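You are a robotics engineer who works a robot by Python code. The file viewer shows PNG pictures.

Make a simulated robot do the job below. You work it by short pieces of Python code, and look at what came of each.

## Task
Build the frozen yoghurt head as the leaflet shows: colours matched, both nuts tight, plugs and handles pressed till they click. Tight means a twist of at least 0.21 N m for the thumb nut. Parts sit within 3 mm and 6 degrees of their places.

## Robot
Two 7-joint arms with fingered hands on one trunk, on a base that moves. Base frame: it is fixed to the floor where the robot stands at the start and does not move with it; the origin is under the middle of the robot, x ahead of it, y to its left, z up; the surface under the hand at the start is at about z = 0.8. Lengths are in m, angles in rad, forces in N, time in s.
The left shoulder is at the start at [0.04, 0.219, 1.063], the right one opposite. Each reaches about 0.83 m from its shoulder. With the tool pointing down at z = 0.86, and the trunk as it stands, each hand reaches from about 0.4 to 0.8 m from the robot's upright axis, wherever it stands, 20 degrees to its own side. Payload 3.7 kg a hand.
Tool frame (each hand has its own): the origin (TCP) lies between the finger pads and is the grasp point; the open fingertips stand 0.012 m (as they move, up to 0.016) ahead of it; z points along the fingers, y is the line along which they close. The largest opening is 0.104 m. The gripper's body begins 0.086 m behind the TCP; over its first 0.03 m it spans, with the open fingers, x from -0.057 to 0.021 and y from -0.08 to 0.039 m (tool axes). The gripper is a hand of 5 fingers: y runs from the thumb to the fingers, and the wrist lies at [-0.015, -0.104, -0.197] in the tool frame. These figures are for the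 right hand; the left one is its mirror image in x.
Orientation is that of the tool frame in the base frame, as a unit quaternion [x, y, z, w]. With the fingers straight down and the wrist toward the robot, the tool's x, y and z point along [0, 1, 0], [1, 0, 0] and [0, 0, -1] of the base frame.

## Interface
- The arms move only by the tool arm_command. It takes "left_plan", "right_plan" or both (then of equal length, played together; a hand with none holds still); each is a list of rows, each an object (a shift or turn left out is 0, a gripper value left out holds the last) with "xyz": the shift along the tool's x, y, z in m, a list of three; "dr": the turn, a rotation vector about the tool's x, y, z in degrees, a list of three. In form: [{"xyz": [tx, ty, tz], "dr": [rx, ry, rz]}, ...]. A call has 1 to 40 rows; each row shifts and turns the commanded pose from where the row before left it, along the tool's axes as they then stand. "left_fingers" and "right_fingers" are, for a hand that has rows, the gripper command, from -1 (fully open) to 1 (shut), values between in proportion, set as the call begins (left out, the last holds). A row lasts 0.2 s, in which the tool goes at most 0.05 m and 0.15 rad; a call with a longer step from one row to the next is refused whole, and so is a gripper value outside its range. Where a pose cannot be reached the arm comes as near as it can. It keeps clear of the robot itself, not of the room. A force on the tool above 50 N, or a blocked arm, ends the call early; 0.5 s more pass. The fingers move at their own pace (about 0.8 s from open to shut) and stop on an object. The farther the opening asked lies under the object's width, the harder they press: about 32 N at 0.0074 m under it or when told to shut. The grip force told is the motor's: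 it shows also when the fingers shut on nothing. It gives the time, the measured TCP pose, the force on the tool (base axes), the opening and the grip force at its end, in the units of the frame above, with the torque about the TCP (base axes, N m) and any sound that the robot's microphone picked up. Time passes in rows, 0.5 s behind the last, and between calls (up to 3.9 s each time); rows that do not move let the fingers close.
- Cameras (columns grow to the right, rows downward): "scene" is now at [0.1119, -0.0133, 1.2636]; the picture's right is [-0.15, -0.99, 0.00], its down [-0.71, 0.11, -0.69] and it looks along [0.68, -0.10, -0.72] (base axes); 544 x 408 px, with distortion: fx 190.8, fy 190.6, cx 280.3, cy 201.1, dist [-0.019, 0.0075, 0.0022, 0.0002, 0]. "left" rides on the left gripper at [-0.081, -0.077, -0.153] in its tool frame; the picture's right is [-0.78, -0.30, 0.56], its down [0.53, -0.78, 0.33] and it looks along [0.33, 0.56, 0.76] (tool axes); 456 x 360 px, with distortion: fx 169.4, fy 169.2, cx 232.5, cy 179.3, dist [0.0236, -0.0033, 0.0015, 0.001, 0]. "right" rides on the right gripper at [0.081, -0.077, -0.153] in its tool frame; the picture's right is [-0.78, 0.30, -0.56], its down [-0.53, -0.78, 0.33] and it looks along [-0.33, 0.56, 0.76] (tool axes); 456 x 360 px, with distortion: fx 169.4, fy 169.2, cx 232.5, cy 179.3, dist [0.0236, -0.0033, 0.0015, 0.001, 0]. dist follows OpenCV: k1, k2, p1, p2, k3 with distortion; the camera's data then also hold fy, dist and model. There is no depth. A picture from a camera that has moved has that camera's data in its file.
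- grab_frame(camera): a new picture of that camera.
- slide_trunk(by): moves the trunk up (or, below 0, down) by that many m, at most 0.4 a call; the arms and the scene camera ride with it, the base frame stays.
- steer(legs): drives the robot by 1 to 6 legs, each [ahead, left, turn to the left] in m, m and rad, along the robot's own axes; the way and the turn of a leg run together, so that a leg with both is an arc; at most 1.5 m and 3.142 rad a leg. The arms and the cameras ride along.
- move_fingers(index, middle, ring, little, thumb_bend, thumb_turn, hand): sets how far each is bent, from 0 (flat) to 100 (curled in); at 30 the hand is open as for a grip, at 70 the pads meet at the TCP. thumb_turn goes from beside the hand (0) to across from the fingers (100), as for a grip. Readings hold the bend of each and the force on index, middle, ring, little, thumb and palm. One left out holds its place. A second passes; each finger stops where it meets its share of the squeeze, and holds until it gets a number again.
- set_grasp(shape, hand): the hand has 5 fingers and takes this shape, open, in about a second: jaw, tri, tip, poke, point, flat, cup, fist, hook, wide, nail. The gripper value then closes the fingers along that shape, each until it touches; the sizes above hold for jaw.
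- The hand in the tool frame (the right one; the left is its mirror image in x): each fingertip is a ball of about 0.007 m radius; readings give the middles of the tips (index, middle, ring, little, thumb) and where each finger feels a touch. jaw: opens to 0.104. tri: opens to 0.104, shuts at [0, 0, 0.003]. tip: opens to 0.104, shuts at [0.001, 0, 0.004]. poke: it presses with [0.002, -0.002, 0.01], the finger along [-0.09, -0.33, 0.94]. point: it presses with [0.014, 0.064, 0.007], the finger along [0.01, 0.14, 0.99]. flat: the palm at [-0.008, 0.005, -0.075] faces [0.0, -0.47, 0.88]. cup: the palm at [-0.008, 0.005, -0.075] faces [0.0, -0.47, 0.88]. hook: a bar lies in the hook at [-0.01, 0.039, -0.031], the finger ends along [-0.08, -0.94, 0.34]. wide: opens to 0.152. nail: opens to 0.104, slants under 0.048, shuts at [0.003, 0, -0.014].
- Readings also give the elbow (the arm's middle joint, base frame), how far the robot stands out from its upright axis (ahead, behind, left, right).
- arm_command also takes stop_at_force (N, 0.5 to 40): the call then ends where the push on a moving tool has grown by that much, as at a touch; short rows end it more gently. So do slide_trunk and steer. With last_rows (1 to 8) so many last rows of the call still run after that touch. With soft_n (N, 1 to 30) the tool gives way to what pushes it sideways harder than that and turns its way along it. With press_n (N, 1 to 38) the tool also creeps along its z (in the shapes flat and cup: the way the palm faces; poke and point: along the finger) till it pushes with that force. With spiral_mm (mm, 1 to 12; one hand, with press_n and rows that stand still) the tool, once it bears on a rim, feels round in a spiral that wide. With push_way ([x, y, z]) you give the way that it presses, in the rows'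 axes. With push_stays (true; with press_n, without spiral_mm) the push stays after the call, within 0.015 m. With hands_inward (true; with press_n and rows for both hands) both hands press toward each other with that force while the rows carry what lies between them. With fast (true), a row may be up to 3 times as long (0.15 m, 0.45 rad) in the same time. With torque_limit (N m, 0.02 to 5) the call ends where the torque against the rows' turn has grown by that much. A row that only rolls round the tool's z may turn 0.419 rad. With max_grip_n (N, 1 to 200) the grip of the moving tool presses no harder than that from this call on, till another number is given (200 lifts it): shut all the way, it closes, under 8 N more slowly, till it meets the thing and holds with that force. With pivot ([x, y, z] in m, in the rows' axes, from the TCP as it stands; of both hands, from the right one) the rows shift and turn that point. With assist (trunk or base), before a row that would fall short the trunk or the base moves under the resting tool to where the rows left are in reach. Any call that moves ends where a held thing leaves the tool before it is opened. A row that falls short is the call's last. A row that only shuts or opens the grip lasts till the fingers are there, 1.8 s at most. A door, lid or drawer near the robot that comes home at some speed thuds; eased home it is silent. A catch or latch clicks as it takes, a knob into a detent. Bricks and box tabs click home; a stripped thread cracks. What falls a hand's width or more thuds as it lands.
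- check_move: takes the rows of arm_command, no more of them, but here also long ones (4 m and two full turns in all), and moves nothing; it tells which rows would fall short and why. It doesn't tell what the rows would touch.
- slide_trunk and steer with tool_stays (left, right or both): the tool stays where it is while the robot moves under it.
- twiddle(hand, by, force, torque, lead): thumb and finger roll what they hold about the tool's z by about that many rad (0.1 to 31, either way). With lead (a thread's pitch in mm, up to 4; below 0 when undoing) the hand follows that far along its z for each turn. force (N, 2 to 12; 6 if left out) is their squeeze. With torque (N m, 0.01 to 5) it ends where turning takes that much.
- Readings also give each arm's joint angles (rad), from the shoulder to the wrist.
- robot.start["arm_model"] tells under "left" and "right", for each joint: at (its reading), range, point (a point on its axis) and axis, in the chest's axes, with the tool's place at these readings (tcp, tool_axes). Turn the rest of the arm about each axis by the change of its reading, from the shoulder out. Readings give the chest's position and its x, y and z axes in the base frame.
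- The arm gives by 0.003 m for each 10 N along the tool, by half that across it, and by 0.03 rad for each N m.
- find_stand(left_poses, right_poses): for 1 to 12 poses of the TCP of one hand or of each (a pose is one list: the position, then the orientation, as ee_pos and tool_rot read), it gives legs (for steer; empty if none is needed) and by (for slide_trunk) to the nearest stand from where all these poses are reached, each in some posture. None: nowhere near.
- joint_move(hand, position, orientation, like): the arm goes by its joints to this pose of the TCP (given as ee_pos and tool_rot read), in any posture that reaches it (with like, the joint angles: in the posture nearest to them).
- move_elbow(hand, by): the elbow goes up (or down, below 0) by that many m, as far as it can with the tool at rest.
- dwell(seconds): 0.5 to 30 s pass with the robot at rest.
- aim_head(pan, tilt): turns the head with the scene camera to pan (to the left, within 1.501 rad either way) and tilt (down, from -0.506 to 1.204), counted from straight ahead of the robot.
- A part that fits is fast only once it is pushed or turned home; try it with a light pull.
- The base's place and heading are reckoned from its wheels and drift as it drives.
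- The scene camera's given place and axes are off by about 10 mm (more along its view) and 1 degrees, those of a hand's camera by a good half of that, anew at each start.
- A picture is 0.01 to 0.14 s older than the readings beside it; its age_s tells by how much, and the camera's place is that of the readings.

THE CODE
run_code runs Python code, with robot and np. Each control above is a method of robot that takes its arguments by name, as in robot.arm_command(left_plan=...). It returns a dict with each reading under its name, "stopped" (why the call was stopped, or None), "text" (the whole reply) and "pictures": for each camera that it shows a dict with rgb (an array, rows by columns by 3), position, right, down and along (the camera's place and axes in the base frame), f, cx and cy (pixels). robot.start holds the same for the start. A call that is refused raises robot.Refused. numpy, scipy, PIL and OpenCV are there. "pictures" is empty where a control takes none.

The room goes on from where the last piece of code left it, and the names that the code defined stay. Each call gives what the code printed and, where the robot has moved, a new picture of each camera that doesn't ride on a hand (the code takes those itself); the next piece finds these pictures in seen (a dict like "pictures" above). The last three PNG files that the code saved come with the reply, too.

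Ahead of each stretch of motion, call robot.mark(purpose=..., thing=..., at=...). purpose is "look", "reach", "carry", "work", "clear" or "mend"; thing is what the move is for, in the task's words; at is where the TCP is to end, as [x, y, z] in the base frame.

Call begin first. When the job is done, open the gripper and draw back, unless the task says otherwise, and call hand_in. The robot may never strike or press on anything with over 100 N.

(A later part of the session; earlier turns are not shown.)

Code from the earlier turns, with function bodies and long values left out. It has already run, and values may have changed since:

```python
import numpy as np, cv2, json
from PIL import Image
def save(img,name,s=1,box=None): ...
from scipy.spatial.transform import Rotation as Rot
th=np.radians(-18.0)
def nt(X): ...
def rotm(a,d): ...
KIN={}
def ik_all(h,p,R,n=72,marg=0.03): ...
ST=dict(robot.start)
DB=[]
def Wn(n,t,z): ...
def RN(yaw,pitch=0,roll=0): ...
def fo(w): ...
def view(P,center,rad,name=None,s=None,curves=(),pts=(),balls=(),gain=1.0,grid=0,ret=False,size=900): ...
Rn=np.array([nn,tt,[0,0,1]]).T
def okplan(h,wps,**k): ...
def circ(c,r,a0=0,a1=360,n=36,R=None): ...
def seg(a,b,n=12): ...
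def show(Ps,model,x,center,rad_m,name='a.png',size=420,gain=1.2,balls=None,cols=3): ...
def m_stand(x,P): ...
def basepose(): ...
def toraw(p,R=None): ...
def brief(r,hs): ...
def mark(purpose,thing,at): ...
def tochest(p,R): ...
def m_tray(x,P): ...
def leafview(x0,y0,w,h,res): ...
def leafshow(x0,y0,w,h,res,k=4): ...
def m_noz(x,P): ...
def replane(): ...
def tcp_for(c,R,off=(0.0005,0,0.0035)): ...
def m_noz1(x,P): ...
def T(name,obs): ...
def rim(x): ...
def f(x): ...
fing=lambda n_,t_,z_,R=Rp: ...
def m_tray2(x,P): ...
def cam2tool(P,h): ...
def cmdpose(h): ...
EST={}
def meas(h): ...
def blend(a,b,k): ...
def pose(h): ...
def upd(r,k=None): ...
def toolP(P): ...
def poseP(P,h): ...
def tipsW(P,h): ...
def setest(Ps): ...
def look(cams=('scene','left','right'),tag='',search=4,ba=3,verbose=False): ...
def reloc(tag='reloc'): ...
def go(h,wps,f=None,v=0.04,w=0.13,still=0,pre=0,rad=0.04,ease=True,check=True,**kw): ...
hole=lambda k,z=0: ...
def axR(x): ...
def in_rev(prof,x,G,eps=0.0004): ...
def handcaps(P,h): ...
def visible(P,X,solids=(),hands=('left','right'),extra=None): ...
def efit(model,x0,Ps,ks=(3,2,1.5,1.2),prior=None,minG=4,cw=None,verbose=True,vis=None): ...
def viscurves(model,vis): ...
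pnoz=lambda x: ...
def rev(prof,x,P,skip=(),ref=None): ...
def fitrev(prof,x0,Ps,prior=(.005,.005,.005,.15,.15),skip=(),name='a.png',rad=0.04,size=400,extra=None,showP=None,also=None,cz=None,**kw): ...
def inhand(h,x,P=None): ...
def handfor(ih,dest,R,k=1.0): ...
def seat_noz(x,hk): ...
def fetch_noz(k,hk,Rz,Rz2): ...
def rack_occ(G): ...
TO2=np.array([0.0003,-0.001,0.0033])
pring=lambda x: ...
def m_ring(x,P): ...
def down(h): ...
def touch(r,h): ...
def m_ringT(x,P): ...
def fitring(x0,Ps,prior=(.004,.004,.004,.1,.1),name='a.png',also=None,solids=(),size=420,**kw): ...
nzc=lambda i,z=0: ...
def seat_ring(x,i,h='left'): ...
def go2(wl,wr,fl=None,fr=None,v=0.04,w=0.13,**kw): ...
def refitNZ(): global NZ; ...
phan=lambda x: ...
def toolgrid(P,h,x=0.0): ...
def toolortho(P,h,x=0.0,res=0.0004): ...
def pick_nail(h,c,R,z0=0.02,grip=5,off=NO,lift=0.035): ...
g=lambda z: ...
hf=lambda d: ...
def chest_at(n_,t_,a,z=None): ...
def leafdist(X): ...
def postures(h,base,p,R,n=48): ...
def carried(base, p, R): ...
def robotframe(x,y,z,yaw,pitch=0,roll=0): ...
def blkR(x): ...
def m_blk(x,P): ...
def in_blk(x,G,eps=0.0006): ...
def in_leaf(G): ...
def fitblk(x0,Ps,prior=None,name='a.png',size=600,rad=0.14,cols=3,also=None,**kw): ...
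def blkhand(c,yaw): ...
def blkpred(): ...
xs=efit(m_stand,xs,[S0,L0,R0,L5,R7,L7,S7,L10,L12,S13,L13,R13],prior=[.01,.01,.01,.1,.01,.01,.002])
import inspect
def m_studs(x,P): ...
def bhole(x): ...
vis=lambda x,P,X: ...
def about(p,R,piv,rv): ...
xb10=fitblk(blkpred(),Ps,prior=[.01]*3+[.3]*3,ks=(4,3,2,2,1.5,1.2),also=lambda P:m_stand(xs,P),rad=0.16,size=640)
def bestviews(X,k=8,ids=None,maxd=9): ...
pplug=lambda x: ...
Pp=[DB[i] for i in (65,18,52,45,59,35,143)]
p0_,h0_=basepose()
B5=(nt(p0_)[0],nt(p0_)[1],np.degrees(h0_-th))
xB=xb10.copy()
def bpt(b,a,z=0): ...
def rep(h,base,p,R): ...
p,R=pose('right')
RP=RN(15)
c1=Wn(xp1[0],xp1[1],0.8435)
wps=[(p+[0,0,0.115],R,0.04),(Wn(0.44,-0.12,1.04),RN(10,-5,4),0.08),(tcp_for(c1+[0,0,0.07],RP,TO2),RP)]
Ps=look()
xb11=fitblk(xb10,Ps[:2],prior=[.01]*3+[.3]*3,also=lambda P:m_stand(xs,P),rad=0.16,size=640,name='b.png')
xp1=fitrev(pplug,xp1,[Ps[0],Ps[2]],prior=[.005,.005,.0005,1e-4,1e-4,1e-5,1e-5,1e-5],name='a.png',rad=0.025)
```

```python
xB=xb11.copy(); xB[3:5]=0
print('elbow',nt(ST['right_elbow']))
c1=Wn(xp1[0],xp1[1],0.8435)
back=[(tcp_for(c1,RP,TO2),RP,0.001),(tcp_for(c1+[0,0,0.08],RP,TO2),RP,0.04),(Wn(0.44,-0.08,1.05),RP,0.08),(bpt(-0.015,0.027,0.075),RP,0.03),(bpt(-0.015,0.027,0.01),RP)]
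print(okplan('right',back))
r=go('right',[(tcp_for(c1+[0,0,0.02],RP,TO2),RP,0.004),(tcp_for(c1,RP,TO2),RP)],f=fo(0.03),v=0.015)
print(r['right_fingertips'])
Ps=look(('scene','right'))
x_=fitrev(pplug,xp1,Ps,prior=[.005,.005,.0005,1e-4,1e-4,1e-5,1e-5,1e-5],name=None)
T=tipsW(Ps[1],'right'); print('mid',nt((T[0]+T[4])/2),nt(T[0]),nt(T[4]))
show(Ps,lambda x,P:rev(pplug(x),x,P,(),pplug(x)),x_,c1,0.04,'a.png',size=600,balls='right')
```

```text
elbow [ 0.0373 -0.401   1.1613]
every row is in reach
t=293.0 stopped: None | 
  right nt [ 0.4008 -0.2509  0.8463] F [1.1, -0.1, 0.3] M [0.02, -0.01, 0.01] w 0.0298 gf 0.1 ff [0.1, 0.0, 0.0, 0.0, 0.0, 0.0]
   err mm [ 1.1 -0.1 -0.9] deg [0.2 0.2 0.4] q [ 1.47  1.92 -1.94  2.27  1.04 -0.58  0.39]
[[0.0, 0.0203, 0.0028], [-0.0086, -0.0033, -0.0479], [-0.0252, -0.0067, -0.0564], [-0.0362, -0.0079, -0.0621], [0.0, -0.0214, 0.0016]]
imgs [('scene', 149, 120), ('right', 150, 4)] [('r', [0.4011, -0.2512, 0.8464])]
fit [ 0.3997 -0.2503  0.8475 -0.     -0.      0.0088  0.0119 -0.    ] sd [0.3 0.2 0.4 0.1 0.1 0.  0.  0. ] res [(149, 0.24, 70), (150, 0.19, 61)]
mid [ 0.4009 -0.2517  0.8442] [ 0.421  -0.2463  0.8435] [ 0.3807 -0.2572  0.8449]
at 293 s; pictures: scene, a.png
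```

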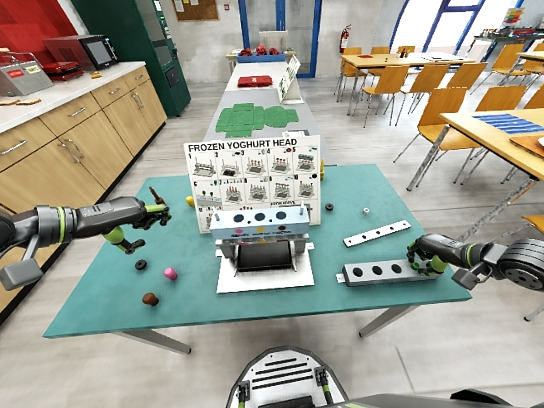

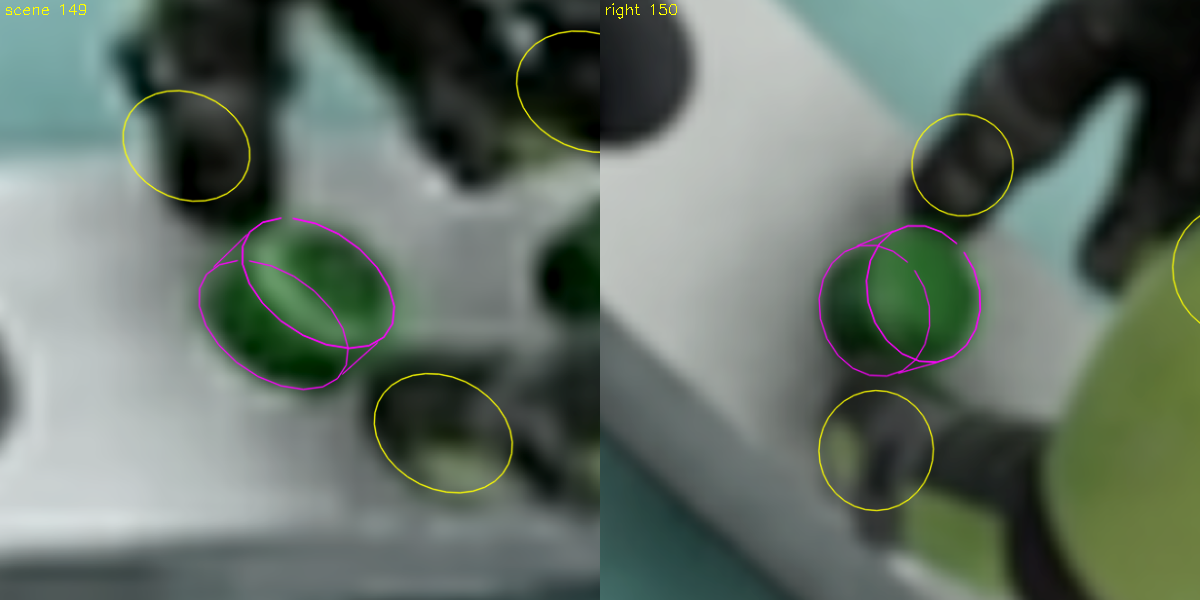

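```python
c1=Wn(x_[0],x_[1],0.8432)
r=go('right',[(tcp_for(c1,RP,TO2),RP)],f=1,still=5,max_grip_n=14,ease=False); print(r['right_fingertips'],touch(r,'right'))
mark('carry','green plug',bpt(-0.015,0.027,0.012))
r=go('right',[(tcp_for(c1+[0,0,0.045],RP,TO2),RP)],v=0.01); print(r['right_fingertips'],touch(r,'right'))
Ps=look(('scene','right'))
ims=[view(P,c1+[0,0,0.04],22 if P['cam']=='scene' else 36,size=800,ret=True,gain=1.3) for P in Ps]; Image.fromarray(np.hstack([cv2.resize(a,(800,800)) for a in ims])).save('a.png')
```

```text
t=294.7 stopped: None | 
  right nt [ 0.4002 -0.251   0.8469] F [-0.9, 0.1, -0.7] M [-0.02, 0.01, -0.02] w 0.0128 gf 14.0 ff [13.0, 0.0, 0.0, 0.0, 14.1, 0.0]
   err mm [-1.1 -1.3  0.9] deg [ 0.1 -0.4  0.2] q [ 1.47  1.92 -1.95  2.27  1.03 -0.57  0.4 ]
[[0.0, 0.0137, 0.0045], [-0.0082, -0.0034, -0.0539], [-0.025, -0.0071, -0.0612], [-0.0359, -0.0069, -0.0662], [0.0, -0.0137, 0.002]] ['right_touch: [[-0.0009, 0.0094, 0.0046], -, -, -, [-0.0003, -0.0079, 0.0038]]']
t=296.6 stopped: None | 
  right nt [ 0.4011 -0.2495  0.8918] F [-0.4, -0.1, -0.3] M [0.02, -0.01, 0.03] w 0.0127 gf 13.8 ff [13.2, 0.1, 0.1, 0.0, 13.2, 0.0]
   err mm [0.7 1.8 0.6] deg [-0.3 -0.1  0.1] q [ 1.52  1.97 -1.81  2.33  1.19 -0.72  0.31]
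[[0.0, 0.0137, 0.0045], [-0.0074, -0.0026, -0.0595], [-0.0252, -0.0037, -0.0652], [-0.0377, -0.0053, -0.0699], [0.0, -0.0137, 0.002]] ['right_touch: [[0.0005, 0.0101, 0.0041], -, -, -, [0.0007, -0.0081, 0.0025]]']
imgs [('scene', 151, 117), ('right', 152, 9)] [('r', [0.4016, -0.2496, 0.8923])]
at 297 s; pictures: scene, a.png
```

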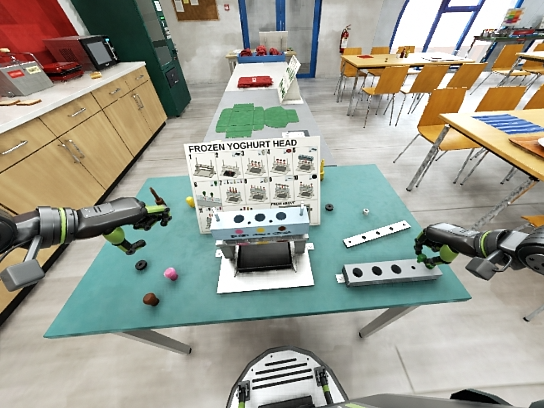

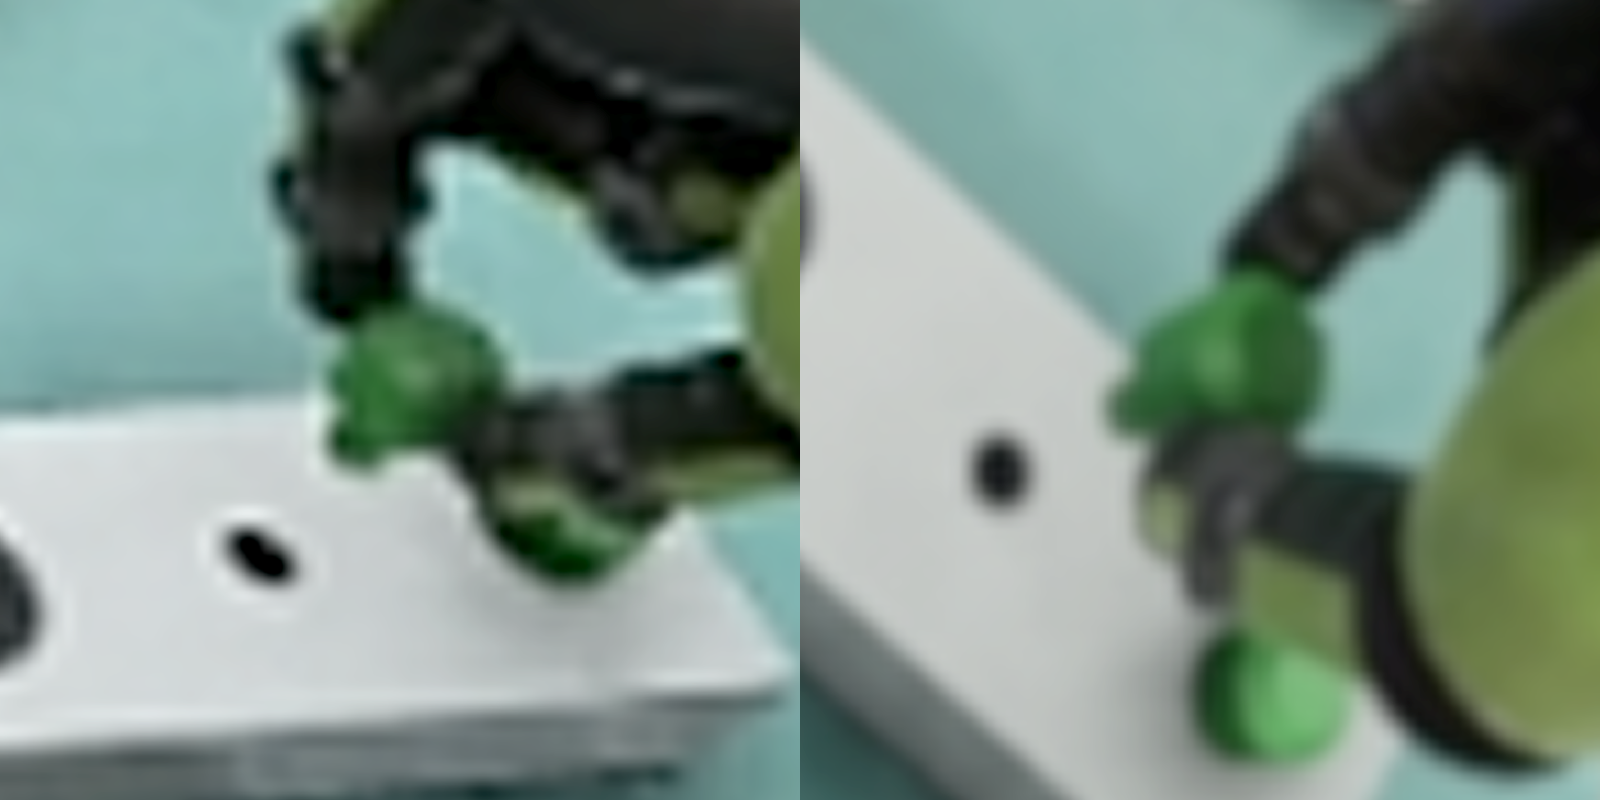

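```python
hL=bpt(-0.015,0.0271,0); hR=bpt(-0.015,-0.0271,0)
r=go('right',[(Wn(0.41,-0.21,0.98),RP,0.06),(Wn(0.44,-0.02,1.055),RP,0.08),(tcp_for(hL+[0,0,0.07],RP,TO2),RP,0.025),(tcp_for(hL+[0,0,0.034],RP,TO2),RP)])
Ps=look()
p,R=pose('right'); c=p+R@TO2
ims=[view(P,c-[0,0,0.012],{'scene':24,'left':28,'right':36}[P['cam']],size=800,ret=True,gain=1.3) for P in Ps]; Image.fromarray(np.hstack([cv2.resize(a,(640,640)) for a in ims])).save('b.png')
pplug2=lambda x:[(0,0),(x[5],0),(0.0088,-x[6]),(0.0088,-x[7]),(x[8],-x[7]),(x[8],-x[9]),(0,-x[9])]
xq=fitrev(pplug2,np.r_[nt(c)+[0,0,0.0068],0,0,0.006,0.003,0.015,0.0035,0.027],Ps,prior=[.003,.003,.003,.15,.15,.001,.001,.001,.0005,.004],name='a.png',rad=0.03,size=640,also=lambda P:[circ(hL,0.0037)])
```

```text
t=302.5 stopped: None | right hand out of reach, approached as far as the arm can: row 12 (row 12: joint 1, 2 at its end (1 is at the shoulder); short by 0.029 m and 0.0 rad)
  right nt [0.4682 0.1074 1.0468] F [0.6, -0.1, 0.1] M [0.03, 0.05, 0.0] w 0.0129 gf 13.6 ff [13.5, 0.0, 0.0, 0.0, 13.6, 0.1]
   err mm [-17.4 -86.1  42.6] deg [-0.1 -0.1 -0.1] q [-1.15  2.56  1.46  2.22  1.28 -1.4   1.52]
imgs [('scene', 153, 67), ('left', 154, 99), ('right', 155, 102)] [('l', [0.4429, 0.399, 0.9921]), ('r', [0.4686, 0.1068, 1.0464])]
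fit [0.4698 0.1066 1.0491 0.0148 0.0443 0.0057 0.0031 0.0156 0.0039 0.0276] sd [ 0.4  0.4  0.4 25.8 20.4  0.3  0.4  0.4  0.2  0.8] res [(153, 0.25, 17), (154, 0.15, 44), (155, 0.2, 44)]
at 303 s; pictures: scene, b.png, a.png
```

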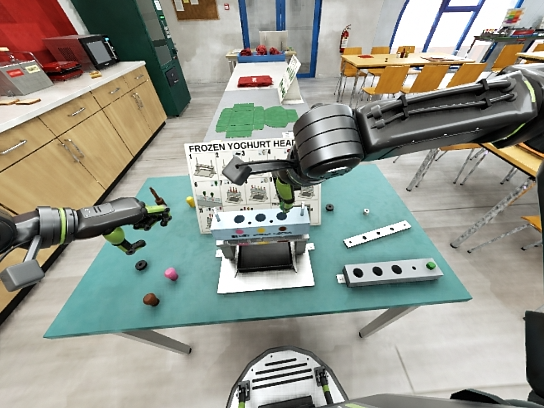

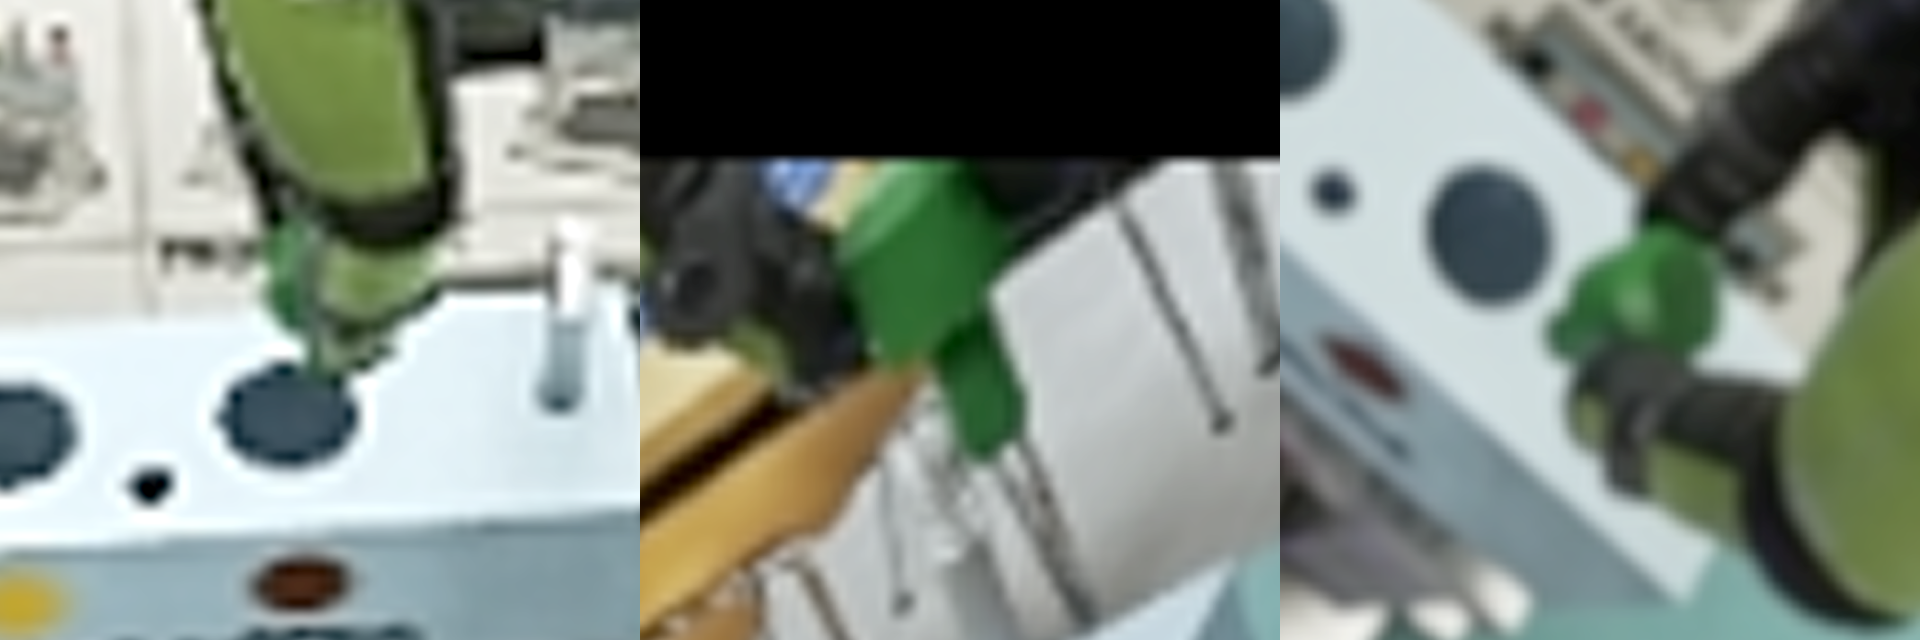

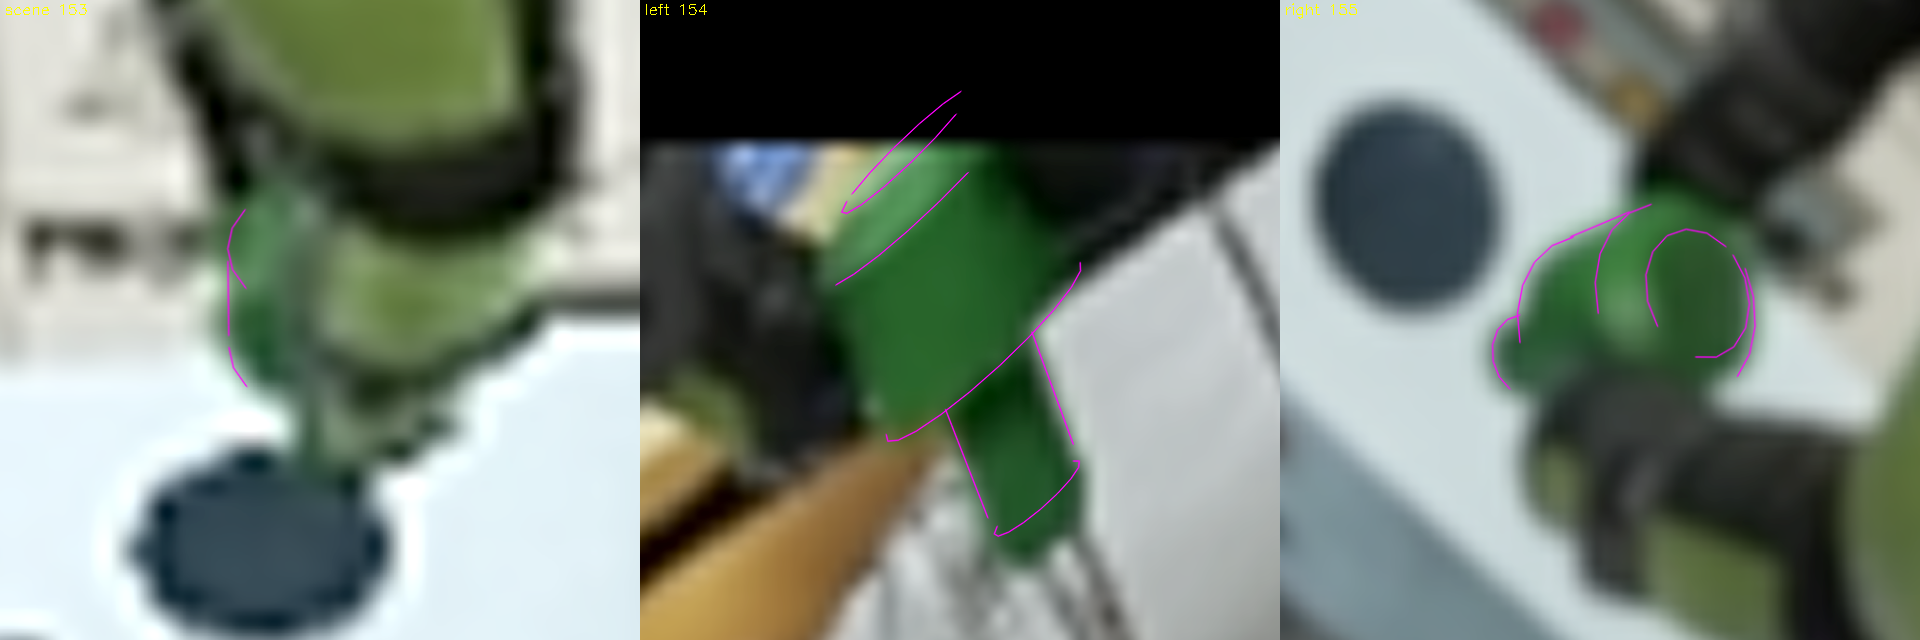

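```python
print(KIN['right']['rg'],nt(ST['right_elbow']),ST['chest position'],ST['trunk travel left (down, up)'])
def post2(h,base,p,R,br,n=72):
    c,Rb=chest_at(*base); Q,E=ik_all(h,Rb.T@(p-c),Rb.T@R,n); out=[]; rg=KIN[h]['rg']
    for q,e in zip(Q,E):
        if q[5]>0: continue
        if br=='A' and q[1]>1.6: continue
        if br=='B' and q[1]<1.55: continue
        Ew=c+Rb@e; W=p+R@KIN[h]['w']; Sw=c+Rb@KIN[h]['pt'][1]
        out.append((np.minimum(q-rg[:,0],rg[:,1]-q).min(),q,nt(Ew),min(leafdist(seg(Ew,W,20)).min(),leafdist(seg(Sw,Ew,10)).min()),np.linalg.norm(W-Sw)))
    return sorted(out,key=lambda a:-a[0])
def rep2(h,base,p,R,br):
    o_=post2(h,base,p,R,br)
    return 'none' if not o_ else 'n=%d m=%.2f d=%.2f lf=%.2f q=%s'%(len(o_),o_[0][0],o_[0][4],o_[0][3],np.round(o_[0][1],1).tolist())
for base in [(0.054,0.1235,5.2),(0.07,0.22,5.2),(0.07,0.25,5.2),(0.07,0.2,15),(0.1,0.24,10),(0.1,0.28,0)]:
    print(base)
    for nm,p in [('hL',hL+[0,0,0.012]),('hL+',hL+[0,0,0.07]),('hR',hR+[0,0,0.012]),('rack',Wn(0.4,-0.296,0.846))]:
        print('   ',nm,'B:',rep2('right',base,p,RP,'B'),'| A:',rep2('right',base,p,RP,'A'))
```

```text
[[-1.1519  2.9671]
 [-0.4014  2.5656]
 [-2.5656  2.5656]
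 [ 0.0349  2.5133]
 [-2.8623  2.8623]
 [-2.0071  2.0071]
 [-3.002   3.002 ]] [ 0.3786 -0.2118  1.2672] [0.0737, 0.1057, 1.1572] [-0.395, 0.076]
(0.054, 0.1235, 5.2)
    hL B: none | A: n=25 m=0.53 d=0.37 lf=0.35 q=[2.0, 0.2, -2.0, 2.0, 1.2, -1.1, 1.7]
    hL+ B: none | A: n=24 m=0.56 d=0.38 lf=0.38 q=[2.2, 0.2, -2.0, 2.0, 1.4, -1.1, 1.6]
    hR B: none | A: n=22 m=0.40 d=0.34 lf=0.35 q=[2.2, 0.3, -2.2, 2.1, 1.2, -1.0, 1.8]
    rack B: n=24 m=0.39 d=0.33 lf=0.47 q=[-0.0, 2.1, -0.9, 2.1, -0.9, -0.1, 2.6] | A: n=37 m=0.39 d=0.33 lf=0.47 q=[-0.7, 0.8, 0.8, 2.1, 1.2, -1.1, -0.2]
(0.07, 0.22, 5.2)
    hL B: none | A: n=21 m=0.26 d=0.30 lf=0.35 q=[2.3, 0.4, -2.3, 2.3, 1.1, -0.9, 1.8]
    hL+ B: n=1 m=0.03 d=0.31 lf=0.38 q=[-1.1, 2.5, 1.3, 2.2, 1.3, -1.3, 1.5] | A: n=20 m=0.29 d=0.31 lf=0.38 q=[2.5, 0.4, -2.2, 2.2, 1.4, -0.9, 1.6]
    hR B: n=4 m=0.14 d=0.28 lf=0.35 q=[-1.0, 2.4, 1.0, 2.3, 1.1, -1.1, 1.6] | A: n=19 m=0.18 d=0.28 lf=0.35 q=[2.4, 0.6, -2.4, 2.3, 1.1, -0.9, 1.7]
    rack B: n=34 m=0.60 d=0.40 lf=0.47 q=[1.0, 2.0, -1.6, 1.8, 2.2, -0.4, -0.8] | A: n=41 m=0.60 d=0.40 lf=0.47 q=[-0.5, 0.7, 0.9, 1.8, 1.3, -1.4, -0.6]
(0.07, 0.25, 5.2)
    hL B: n=2 m=0.07 d=0.29 lf=0.35 q=[-1.0, 2.5, 1.0, 2.3, 1.1, -1.1, 1.6] | A: n=20 m=0.21 d=0.29 lf=0.35 q=[2.3, 0.5, -2.3, 2.3, 1.1, -0.9, 1.8]
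    hL+ B: n=4 m=0.12 d=0.29 lf=0.38 q=[-1.0, 2.4, 1.2, 2.3, 1.3, -1.2, 1.5] | A: n=18 m=0.24 d=0.29 lf=0.38 q=[2.5, 0.5, -2.3, 2.3, 1.4, -0.9, 1.6]
    hR B: n=6 m=0.15 d=0.27 lf=0.35 q=[-0.8, 2.4, 0.8, 2.4, 1.1, -0.9, 1.6] | A: n=18 m=0.15 d=0.27 lf=0.35 q=[2.3, 0.8, -2.4, 2.4, 1.1, -0.9, 1.6]
    rack B: n=35 m=0.60 d=0.43 lf=0.47 q=[1.2, 2.0, -1.7, 1.7, 2.2, -0.5, -0.9] | A: n=41 m=0.62 d=0.43 lf=0.47 q=[-0.5, 0.8, 1.0, 1.7, 1.3, -1.4, -0.7]
(0.07, 0.2, 15)
    hL B: n=2 m=0.07 d=0.27 lf=0.35 q=[-1.0, 2.5, 1.0, 2.4, 1.1, -1.2, 1.8] | A: n=18 m=0.16 d=0.27 lf=0.35 q=[2.4, 0.5, -2.3, 2.4, 1.1, -1.0, 1.9]
    hL+ B: n=4 m=0.13 d=0.28 lf=0.38 q=[-1.0, 2.4, 1.2, 2.3, 1.3, -1.3, 1.6] | A: n=16 m=0.20 d=0.28 lf=0.38 q=[2.6, 0.5, -2.4, 2.3, 1.4, -0.9, 1.7]
    hR B: n=6 m=0.07 d=0.25 lf=0.35 q=[-0.7, 2.4, 0.7, 2.4, 1.1, -1.0, 1.8] | A: n=15 m=0.07 d=0.25 lf=0.35 q=[2.4, 0.7, -2.5, 2.4, 1.1, -1.0, 1.8]
    rack B: n=30 m=0.41 d=0.38 lf=0.47 q=[0.4, 2.2, -1.6, 1.9, -2.2, -0.4, -2.4] | A: n=34 m=0.50 d=0.38 lf=0.47 q=[-0.6, 0.5, 1.2, 1.9, 1.3, -1.5, -0.6]
(0.1, 0.24, 10)
    hL B: n=3 m=0.06 d=0.24 lf=0.35 q=[-1.0, 2.5, 1.0, 2.5, 1.1, -1.2, 1.8] | A: n=17 m=0.06 d=0.24 lf=0.35 q=[2.5, 0.4, -2.5, 2.5, 1.0, -0.8, 2.1]
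    hL+ B: n=6 m=0.10 d=0.26 lf=0.38 q=[-0.8, 2.4, 1.1, 2.4, 1.3, -1.2, 1.7] | A: n=16 m=0.10 d=0.26 lf=0.38 q=[2.7, 0.5, -2.4, 2.4, 1.4, -0.8, 1.8]
    hR B: none | A: none
    rack B: n=33 m=0.45 d=0.41 lf=0.47 q=[0.2, 2.1, -1.4, 1.8, -2.3, -0.5, -2.4] | A: n=34 m=0.53 d=0.41 lf=0.47 q=[-0.6, 0.6, 1.2, 1.8, 1.3, -1.5, -0.7]
(0.1, 0.28, 0)
    hL B: n=2 m=0.08 d=0.27 lf=0.35 q=[-1.1, 2.5, 1.1, 2.4, 1.1, -1.1, 1.6] | A: n=20 m=0.14 d=0.27 lf=0.35 q=[2.4, 0.4, -2.4, 2.4, 1.0, -0.8, 1.8]
    hL+ B: n=4 m=0.13 d=0.28 lf=0.38 q=[-0.9, 2.4, 1.2, 2.3, 1.3, -1.2, 1.5] | A: n=18 m=0.17 d=0.28 lf=0.38 q=[2.6, 0.5, -2.4, 2.3, 1.4, -0.8, 1.6]
    hR B: n=6 m=0.09 d=0.25 lf=0.35 q=[-0.7, 2.4, 0.7, 2.4, 1.0, -0.8, 1.6] | A: n=17 m=0.09 d=0.25 lf=0.35 q=[2.4, 0.7, -2.5, 2.4, 1.0, -0.8, 1.6]
    rack B: n=34 m=0.66 d=0.45 lf=0.47 q=[1.3, 1.9, -1.8, 1.6, 2.2, -0.6, -0.9] | A: n=43 m=0.64 d=0.45 lf=0.47 q=[-0.5, 0.8, 0.9, 1.6, 1.4, -1.4, -0.7]
at 303 s; pictures: none, as the robot has not moved
```

```python
print(KIN['right'].keys())
def fk(h,q,base=None):
    k=KIN[h]; R=np.eye(3); t=np.zeros(3); pts=[]
    for i in range(7):
        pts.append(R@k['pt'][i]+t); Ri=rotm(k['ax'][i],q[i]-k['at'][i]).as_matrix(); t=t+R@(k['pt'][i]-Ri@k['pt'][i]); R=R@Ri
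    Rt=R@k['Rt']; W=pts[5]; p=W-Rt@k['w']
    c,Rb=chest_at(*(base or curbase())); return c+Rb@p,Rb@Rt,c+Rb@pts[3],c+Rb@W
def curbase():
    p0_,h0_=basepose(); return (nt(p0_)[0],nt(p0_)[1],np.degrees(h0_-th))
q0=np.array(ST['right_joint angles']); print(nt(fk('right',q0)[0]),nt(pose('right')[0]))
def jpath(h,qa,qb,n=13):
    X=np.array([nt(fk(h,qa+(qb-qa)*s)[0]) for s in np.linspace(0,1,n)]); a,b=X[0],X[-1]; u=b-a
    s=np.clip((X-a)@u/(u@u+1e-9),0,1); dev=np.linalg.norm(X-(a+s[:,None]*u),axis=1).max()
    tilt=max(np.degrees(np.arccos(-fk(h,qa+(qb-qa)*s)[1][2,2])) for s in np.linspace(0,1,n))
    return X,dev,min(a[2],b[2])-X[:,2].min(),tilt
B5=curbase(); tgt=hL+[0,0,0.11]
A_=post2('right',B5,tgt,RP,'A')
for o_ in A_[::3]:
    X,dev,sink,tilt=jpath('right',q0,o_[1]); print(np.round(o_[1],2),round(dev,3),round(sink,3),round(tilt),np.round(X[6],3))
```

```text
dict_keys(['ax', 'pt', 'q4', 'dist', 'Rt', 'w', 'at', 'rg'])
[0.4606 0.1077 1.0475] [0.4686 0.1068 1.0464]
code115:14: RuntimeWarning: invalid value encountered in arccos
  tilt=max(np.degrees(np.arccos(-fk(h,qa+(qb-qa)*s)[1][2,2])) for s in np.linspace(0,1,n))
[ 2.3   0.24 -1.94  1.91  1.53 -1.11  1.53] 0.341 0.0 52 [ 0.54  -0.157  1.06 ]
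[ 2.09  0.29 -1.73  1.91  1.39 -1.33  1.5 ] 0.353 0.006 46 [ 0.532 -0.195  1.049]
[ 1.95  0.3  -1.58  1.91  1.31 -1.47  1.47] 0.364 0.019 41 [ 0.525 -0.217  1.042]
[ 2.48  0.15 -2.14  1.91  1.67 -0.89  1.52] 0.325 0.0 59 [ 0.544 -0.113  1.073]
[ 1.73  0.28 -1.35  1.91  1.16 -1.68  1.4 ] 0.383 0.039 35 [ 0.515 -0.246  1.032]
[ 2.65  0.02 -2.32  1.91  1.85 -0.67  1.46] 0.305 0.0 66 [ 0.541 -0.064  1.091]
[ 2.74 -0.08 -2.42  1.91  2.02 -0.53  1.37] 0.289 0.0 72 [ 0.532 -0.029  1.106]
[ 1.47  0.19 -1.07  1.91  0.94 -1.94  1.25] 0.408 0.074 29 [ 0.501 -0.281  1.017]
at 303 s; pictures: none, as the robot has not moved
```

```python
for t_ in(0.0,-0.06,-0.12,-0.18):
    ps=Wn(0.44,t_,1.10); Bs=post2('right',B5,ps,RP,'B'); print(t_,len(Bs),okplan('right',[(ps,RP)]))
    for b in sorted(Bs,key=lambda a:a[1][0])[::max(1,len(Bs)//4)]:
        res=[(round(jpath('right',b[1],a[1])[1],3),round(jpath('right',b[1],a[1])[2],3),np.round(a[1][:3],1).tolist()) for a in A_[:8:3]]
        print('   ',np.round(b[1],2),np.round(b[2],2),res)
```

```text
0.0 10 every row is in reach
    [-1.05  2.16  1.58  2.35  1.49 -1.46  1.22] [ 0.3  -0.33  1.25] [(np.float64(0.169), np.float64(0.0), [2.3, 0.2, -1.9]), (np.float64(0.187), np.float64(0.009), [2.1, 0.3, -1.7]), (np.float64(0.199), np.float64(0.023), [1.9, 0.3, -1.6])]
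    [-0.77  2.18  1.27  2.35  1.54 -1.29  1.23] [ 0.28 -0.33  1.29] [(np.float64(0.151), np.float64(0.0), [2.3, 0.2, -1.9]), (np.float64(0.168), np.float64(0.0), [2.1, 0.3, -1.7]), (np.float64(0.179), np.float64(0.011), [1.9, 0.3, -1.6])]
    [-0.54  2.24  1.    2.35  1.6  -1.12  1.23] [ 0.25 -0.32  1.33] [(np.float64(0.143), np.float64(0.0), [2.3, 0.2, -1.9]), (np.float64(0.157), np.float64(0.0), [2.1, 0.3, -1.7]), (np.float64(0.167), np.float64(0.001), [1.9, 0.3, -1.6])]
    [-0.35  2.34  0.79  2.35  1.66 -0.96  1.22] [ 0.22 -0.3   1.37] [(np.float64(0.143), np.float64(0.0), [2.3, 0.2, -1.9]), (np.float64(0.154), np.float64(0.0), [2.1, 0.3, -1.7]), (np.float64(0.162), np.float64(0.0), [1.9, 0.3, -1.6])]
    [-0.22  2.46  0.61  2.35  1.73 -0.79  1.19] [ 0.2  -0.28  1.4 ] [(np.float64(0.148), np.float64(0.0), [2.3, 0.2, -1.9]), (np.float64(0.157), np.float64(0.0), [2.1, 0.3, -1.7]), (np.float64(0.163), np.float64(0.0), [1.9, 0.3, -1.6])]
-0.06 11 every row is in reach
    [-0.91  1.93  1.45  2.36  1.54 -1.4   1.01] [ 0.24 -0.37  1.24] [(np.float64(0.094), np.float64(0.0), [2.3, 0.2, -1.9]), (np.float64(0.108), np.float64(0.009), [2.1, 0.3, -1.7]), (np.float64(0.118), np.float64(0.023), [1.9, 0.3, -1.6])]
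    [-0.52  1.98  1.    2.36  1.6  -1.23  1.01] [ 0.22 -0.37  1.28] [(np.float64(0.073), np.float64(0.0), [2.3, 0.2, -1.9]), (np.float64(0.086), np.float64(0.0), [2.1, 0.3, -1.7]), (np.float64(0.094), np.float64(0.01), [1.9, 0.3, -1.6])]
    [-0.26  2.09  0.69  2.36  1.65 -1.07  1.  ] [ 0.19 -0.35  1.32] [(np.float64(0.067), np.float64(0.0), [2.3, 0.2, -1.9]), (np.float64(0.078), np.float64(0.0), [2.1, 0.3, -1.7]), (np.float64(0.085), np.float64(0.002), [1.9, 0.3, -1.6])]
    [-0.11  2.22  0.48  2.36  1.72 -0.9   0.98] [ 0.17 -0.33  1.35] [(np.float64(0.07), np.float64(0.0), [2.3, 0.2, -1.9]), (np.float64(0.079), np.float64(0.0), [2.1, 0.3, -1.7]), (np.float64(0.085), np.float64(0.0), [1.9, 0.3, -1.6])]
    [-0.01  2.36  0.33  2.36  1.8  -0.74  0.94] [ 0.15 -0.31  1.39] [(np.float64(0.079), np.float64(0.0), [2.3, 0.2, -1.9]), (np.float64(0.085), np.float64(0.0), [2.1, 0.3, -1.7]), (np.float64(0.089), np.float64(0.0), [1.9, 0.3, -1.6])]
    [ 0.04  2.51  0.22  2.36  1.91 -0.58  0.86] [ 0.14 -0.27  1.42] [(np.float64(0.09), np.float64(0.0), [2.3, 0.2, -1.9]), (np.float64(0.093), np.float64(0.0), [2.1, 0.3, -1.7]), (np.float64(0.095), np.float64(0.001), [1.9, 0.3, -1.6])]
-0.12 12 every row is in reach
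    [-0.96  1.72  1.52  2.33  1.57 -1.43  0.77] [ 0.2 -0.4  1.2] [(np.float64(0.069), np.float64(0.004), [2.3, 0.2, -1.9]), (np.float64(0.064), np.float64(0.019), [2.1, 0.3, -1.7]), (np.float64(0.074), np.float64(0.031), [1.9, 0.3, -1.6])]
    [-0.05  1.86  0.5   2.33  1.66 -1.18  0.76] [ 0.16 -0.39  1.26] [(np.float64(0.042), np.float64(0.0), [2.3, 0.2, -1.9]), (np.float64(0.044), np.float64(0.0), [2.1, 0.3, -1.7]), (np.float64(0.053), np.float64(0.008), [1.9, 0.3, -1.6])]
    [ 0.15  2.08  0.19  2.33  1.76 -0.94  0.72] [ 0.13 -0.37  1.32] [(np.float64(0.04), np.float64(0.0), [2.3, 0.2, -1.9]), (np.float64(0.048), np.float64(0.0), [2.1, 0.3, -1.7]), (np.float64(0.054), np.float64(0.007), [1.9, 0.3, -1.6])]
    [ 0.19  2.47 -0.05  2.33  2.06 -0.55  0.52] [ 0.1  -0.29  1.4 ] [(np.float64(0.046), np.float64(0.0), [2.3, 0.2, -1.9]), (np.float64(0.05), np.float64(0.002), [2.1, 0.3, -1.7]), (np.float64(0.057), np.float64(0.014), [1.9, 0.3, -1.6])]
-0.18 14 every row is in reach
    [ 0.07  1.55  0.5   2.25  1.6  -1.47  0.53] [ 0.16 -0.41  1.16] [(np.float64(0.05), np.float64(0.0), [2.3, 0.2, -1.9]), (np.float64(0.037), np.float64(0.001), [2.1, 0.3, -1.7]), (np.float64(0.043), np.float64(0.009), [1.9, 0.3, -1.6])]
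    [ 0.33  2.38 -0.26  2.25  2.14 -0.61  0.24] [ 0.08 -0.32  1.38] [(np.float64(0.042), np.float64(0.002), [2.3, 0.2, -1.9]), (np.float64(0.05), np.float64(0.019), [2.1, 0.3, -1.7]), (np.float64(0.059), np.float64(0.031), [1.9, 0.3, -1.6])]
    [ 0.41  2.16 -0.19  2.25  1.92 -0.83  0.4 ] [ 0.09 -0.36  1.32] [(np.float64(0.04), np.float64(0.0), [2.3, 0.2, -1.9]), (np.float64(0.049), np.float64(0.011), [2.1, 0.3, -1.7]), (np.float64(0.056), np.float64(0.021), [1.9, 0.3, -1.6])]
    [ 0.49  1.93 -0.13  2.25  1.78 -1.07  0.48] [ 0.11 -0.39  1.26] [(np.float64(0.035), np.float64(0.0), [2.3, 0.2, -1.9]), (np.float64(0.042), np.float64(0.004), [2.1, 0.3, -1.7]), (np.float64(0.05), np.float64(0.012), [1.9, 0.3, -1.6])]
    [ 0.6   1.71 -0.11  2.25  1.67 -1.31  0.52] [ 0.13 -0.41  1.2 ] [(np.float64(0.029), np.float64(0.0), [2.3, 0.2, -1.9]), (np.float64(0.035), np.float64(0.0), [2.1, 0.3, -1.7]), (np.float64(0.041), np.float64(0.002), [1.9, 0.3, -1.6])]
at 303 s; pictures: scene
```

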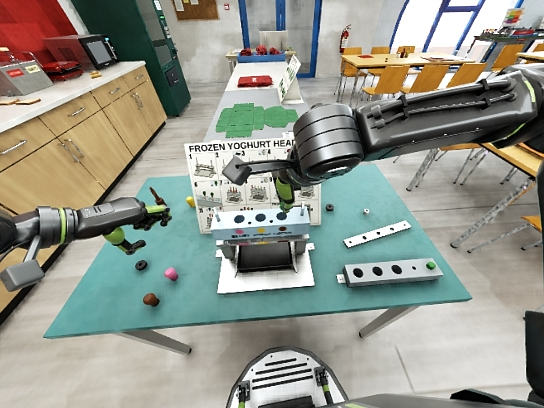

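```python
def jm(h,p,R,like):
    pr,Rr=toraw(p,R); r=robot.joint_move(hand=h,position=[float(a) for a in pr],orientation=[float(a) for a in Rot.from_matrix(Rr).as_quat()],like=[float(a) for a in like])
    if r['stopped'] is None: EST[h]=(np.array(p,float),R)
    upd(r,{h:0.5}); brief(r,[h]); pm,Rm=meas(h); print('   err mm',np.round((nt(pm)-nt(p))*1000,1),'q',np.round(r[h+'_joint angles'],2)); return r
mark('mend','green plug',tgt)
r=go('right',[(Wn(0.465,0.085,1.085),RP,0.03),(Wn(0.44,-0.04,1.095),RP)])
qa=A_[0][1]; X,dev,sink,tilt=jpath('right',np.array(r['right_joint angles']),qa); print(dev,sink,tilt,np.round(X[::2],3))
assert dev<0.17 and sink<0.02
r=jm('right',tgt,RP,qa)
```

```text
t=304.3 stopped: None | 
  right nt [ 0.441  -0.0401  1.0945] F [0.8, 0.3, 0.7] M [-0.02, -0.01, -0.01] w 0.0128 gf 14.3 ff [12.6, 0.0, 0.0, 0.1, 12.6, 0.0]
   err mm [ 2.  -0.1 -1.1] deg [ 0.1 -0.1 -0.1] q [-0.74  2.02  1.24  2.39  1.55 -1.31  1.12]
0.10190208848002974 0.0 54.387565695655965 [[ 0.433 -0.038  1.095]
 [ 0.461 -0.122  1.107]
 [ 0.482 -0.117  1.094]
 [ 0.501 -0.017  1.098]
 [ 0.478  0.121  1.117]
 [ 0.441  0.21   1.098]
 [ 0.485  0.193  1.075]]
Traceback (most recent call last):
  File "code117", line 9, in <module>
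    r=jm('right',tgt,RP,qa)
  File "code117", line 2, in jm
    pr,Rr=toraw(p,R); r=robot.joint_move(hand=h,position=[float(a) for a in pr],orientation=[float(a) for a in Rot.from_matrix(Rr).as_quat()],like=[float(a) for a in like])
                        ~~~~~~~~~~~~~~~~^^^^^^^^^^^^^^^^^^^^^^^^^^^^^^^^^^^^^^^^^^^^^^^^^^^^^^^^^^^^^^^^^^^^^^^^^^^^^^^^^^^^^^^^^^^^^^^^^^^^^^^^^^^^^^^^^^^^^^^^^^^^^^^^^^^^
Refused: it found no way there; nothing moved
at 304 s; pictures: scene
```

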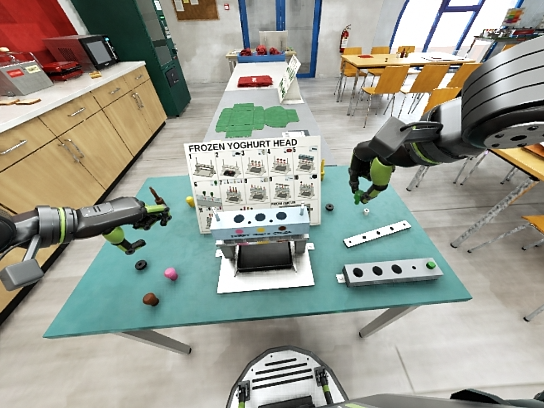

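```python
q0=np.array(ST['right_joint angles'])
def jpath2(h,qa,qb,n=15):
    X,dev,sink,tilt=jpath(h,qa,qb,n); dv=np.linalg.norm(X-np.linspace(X[0],X[-1],n),axis=1).max(); return np.round([dev,dv,sink,tilt],3).tolist()
import warnings; warnings.filterwarnings('ignore')
for pt_ in (tgt,Wn(0.47,0.1,1.09),Wn(0.45,0.03,1.09),Wn(0.44,-0.04,1.095)):
    As=sorted(post2('right',B5,pt_,RP,'A'),key=lambda a:a[1][0]); print(np.round(nt(pt_),2))
    for a in As[::max(1,len(As)//5)]: print('   ',np.round(a[1],2),np.round(a[2],2),jpath2('right',q0,a[1]))
```

```text
[0.48 0.19 1.08]
    [ 1.47  0.19 -1.07  1.91  0.94 -1.94  1.25] [ 0.43 -0.1   1.14] [0.172, 0.254, 0.069, 34.002]
    [ 1.74  0.28 -1.35  1.91  1.17 -1.68  1.4 ] [ 0.42 -0.13  1.21] [0.143, 0.218, 0.036, 39.723]
    [ 2.02  0.3  -1.65  1.91  1.35 -1.4   1.49] [ 0.4  -0.14  1.29] [0.121, 0.188, 0.007, 46.597]
    [ 2.3   0.24 -1.94  1.91  1.53 -1.11  1.53] [ 0.35 -0.13  1.36] [0.101, 0.16, 0.0, 54.432]
    [ 2.54  0.11 -2.2   1.91  1.73 -0.82  1.5 ] [ 0.3  -0.09  1.41] [0.112, 0.136, 0.009, 62.49]
    [ 2.74 -0.08 -2.42  1.91  2.03 -0.53  1.36] [ 0.24 -0.04  1.44] [0.188, 0.207, 0.029, 70.652]
[0.47 0.1  1.09]
    [ 1.49  0.47 -0.99  2.14  1.12 -1.94  1.24] [ 0.41 -0.19  1.14] [0.147, 0.198, 0.05, 26.551]
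    [ 1.72  0.57 -1.24  2.14  1.26 -1.72  1.33] [ 0.4  -0.22  1.2 ] [0.128, 0.175, 0.031, 30.084]
    [ 1.98  0.61 -1.53  2.14  1.37 -1.49  1.39] [ 0.37 -0.23  1.27] [0.112, 0.156, 0.014, 34.379]
    [ 2.25  0.59 -1.82  2.14  1.47 -1.26  1.42] [ 0.34 -0.23  1.32] [0.098, 0.135, 0.0, 40.0]
    [ 2.49  0.51 -2.09  2.14  1.58 -1.02  1.44] [ 0.31 -0.21  1.38] [0.084, 0.119, 0.004, 46.241]
    [ 2.68  0.37 -2.32  2.14  1.7  -0.78  1.42] [ 0.27 -0.18  1.42] [0.113, 0.131, 0.013, 52.589]
    [ 2.84  0.21 -2.5   2.14  1.88 -0.55  1.33] [ 0.23 -0.14  1.45] [0.17, 0.186, 0.028, 59.12]
[0.45 0.03 1.09]
    [ 1.46  0.72 -0.89  2.3   1.25 -1.91  1.19] [ 0.38 -0.26  1.14] [0.133, 0.159, 0.034, 19.781]
    [ 1.74  0.83 -1.21  2.3   1.35 -1.67  1.26] [ 0.35 -0.29  1.2 ] [0.117, 0.14, 0.02, 22.722]
    [ 2.08  0.87 -1.6   2.3   1.44 -1.43  1.3 ] [ 0.32 -0.3   1.26] [0.102, 0.124, 0.008, 27.093]
    [ 2.42  0.82 -1.98  2.3   1.52 -1.19  1.32] [ 0.29 -0.3   1.32] [0.089, 0.108, 0.002, 33.026]
    [ 2.69  0.7  -2.29  2.3   1.61 -0.94  1.32] [ 0.25 -0.27  1.38] [0.076, 0.091, 0.007, 39.739]
    [ 2.88  0.53 -2.52  2.3   1.72 -0.69  1.29] [ 0.21 -0.23  1.42] [0.132, 0.142, 0.018, 46.37]
[ 0.44 -0.04  1.1 ]
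    [ 1.26  0.89 -0.59  2.37  1.33 -1.96  1.01] [ 0.34 -0.31  1.11] [0.135, 0.136, 0.025, 11.894]
    [ 1.43  1.01 -0.81  2.37  1.39 -1.8   1.05] [ 0.32 -0.33  1.15] [0.124, 0.125, 0.019, 12.551]
    [ 1.69  1.1  -1.11  2.37  1.44 -1.63  1.07] [ 0.29 -0.35  1.19] [0.115, 0.116, 0.014, 14.202]
    [ 2.04  1.14 -1.5   2.37  1.5  -1.47  1.09] [ 0.27 -0.36  1.23] [0.108, 0.109, 0.01, 17.177]
    [ 2.4   1.12 -1.91  2.37  1.55 -1.3   1.1 ] [ 0.25 -0.36  1.27] [0.099, 0.101, 0.007, 21.162]
    [ 2.69  1.04 -2.25  2.37  1.6  -1.13  1.1 ] [ 0.22 -0.35  1.31] [0.09, 0.092, 0.005, 25.781]
    [ 2.89  0.93 -2.49  2.37  1.66 -0.97  1.08] [ 0.2  -0.33  1.35] [0.078, 0.08, 0.009, 30.552]
at 304 s; pictures: none, as the robot has not moved
```

```python
cands=[(tgt,[2.02,0.3,-1.65,1.91,1.35,-1.4,1.49]),(Wn(0.47,0.1,1.09),[1.98,0.61,-1.53,2.14,1.37,-1.49,1.39]),(Wn(0.45,0.03,1.09),[1.74,0.83,-1.21,2.3,1.35,-1.67,1.26]),(Wn(0.45,-0.04,1.095),[1.69,1.1,-1.11,2.37,1.44,-1.63,1.07])]
for pt_,lk in cands:
    try:
        r=jm('right',pt_,RP,lk); print('done',nt(pt_)); break
    except robot.Refused as e: print('refused',np.round(nt(pt_),2),e)
```

```text
refused [0.48 0.19 1.08] it found no way there; nothing moved
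refused [0.47 0.1  1.09] it found no way there; nothing moved
refused [0.45 0.03 1.09] it found no way there; nothing moved
refused [ 0.45 -0.04  1.1 ] it found no way there; nothing moved
at 304 s; pictures: scene
```

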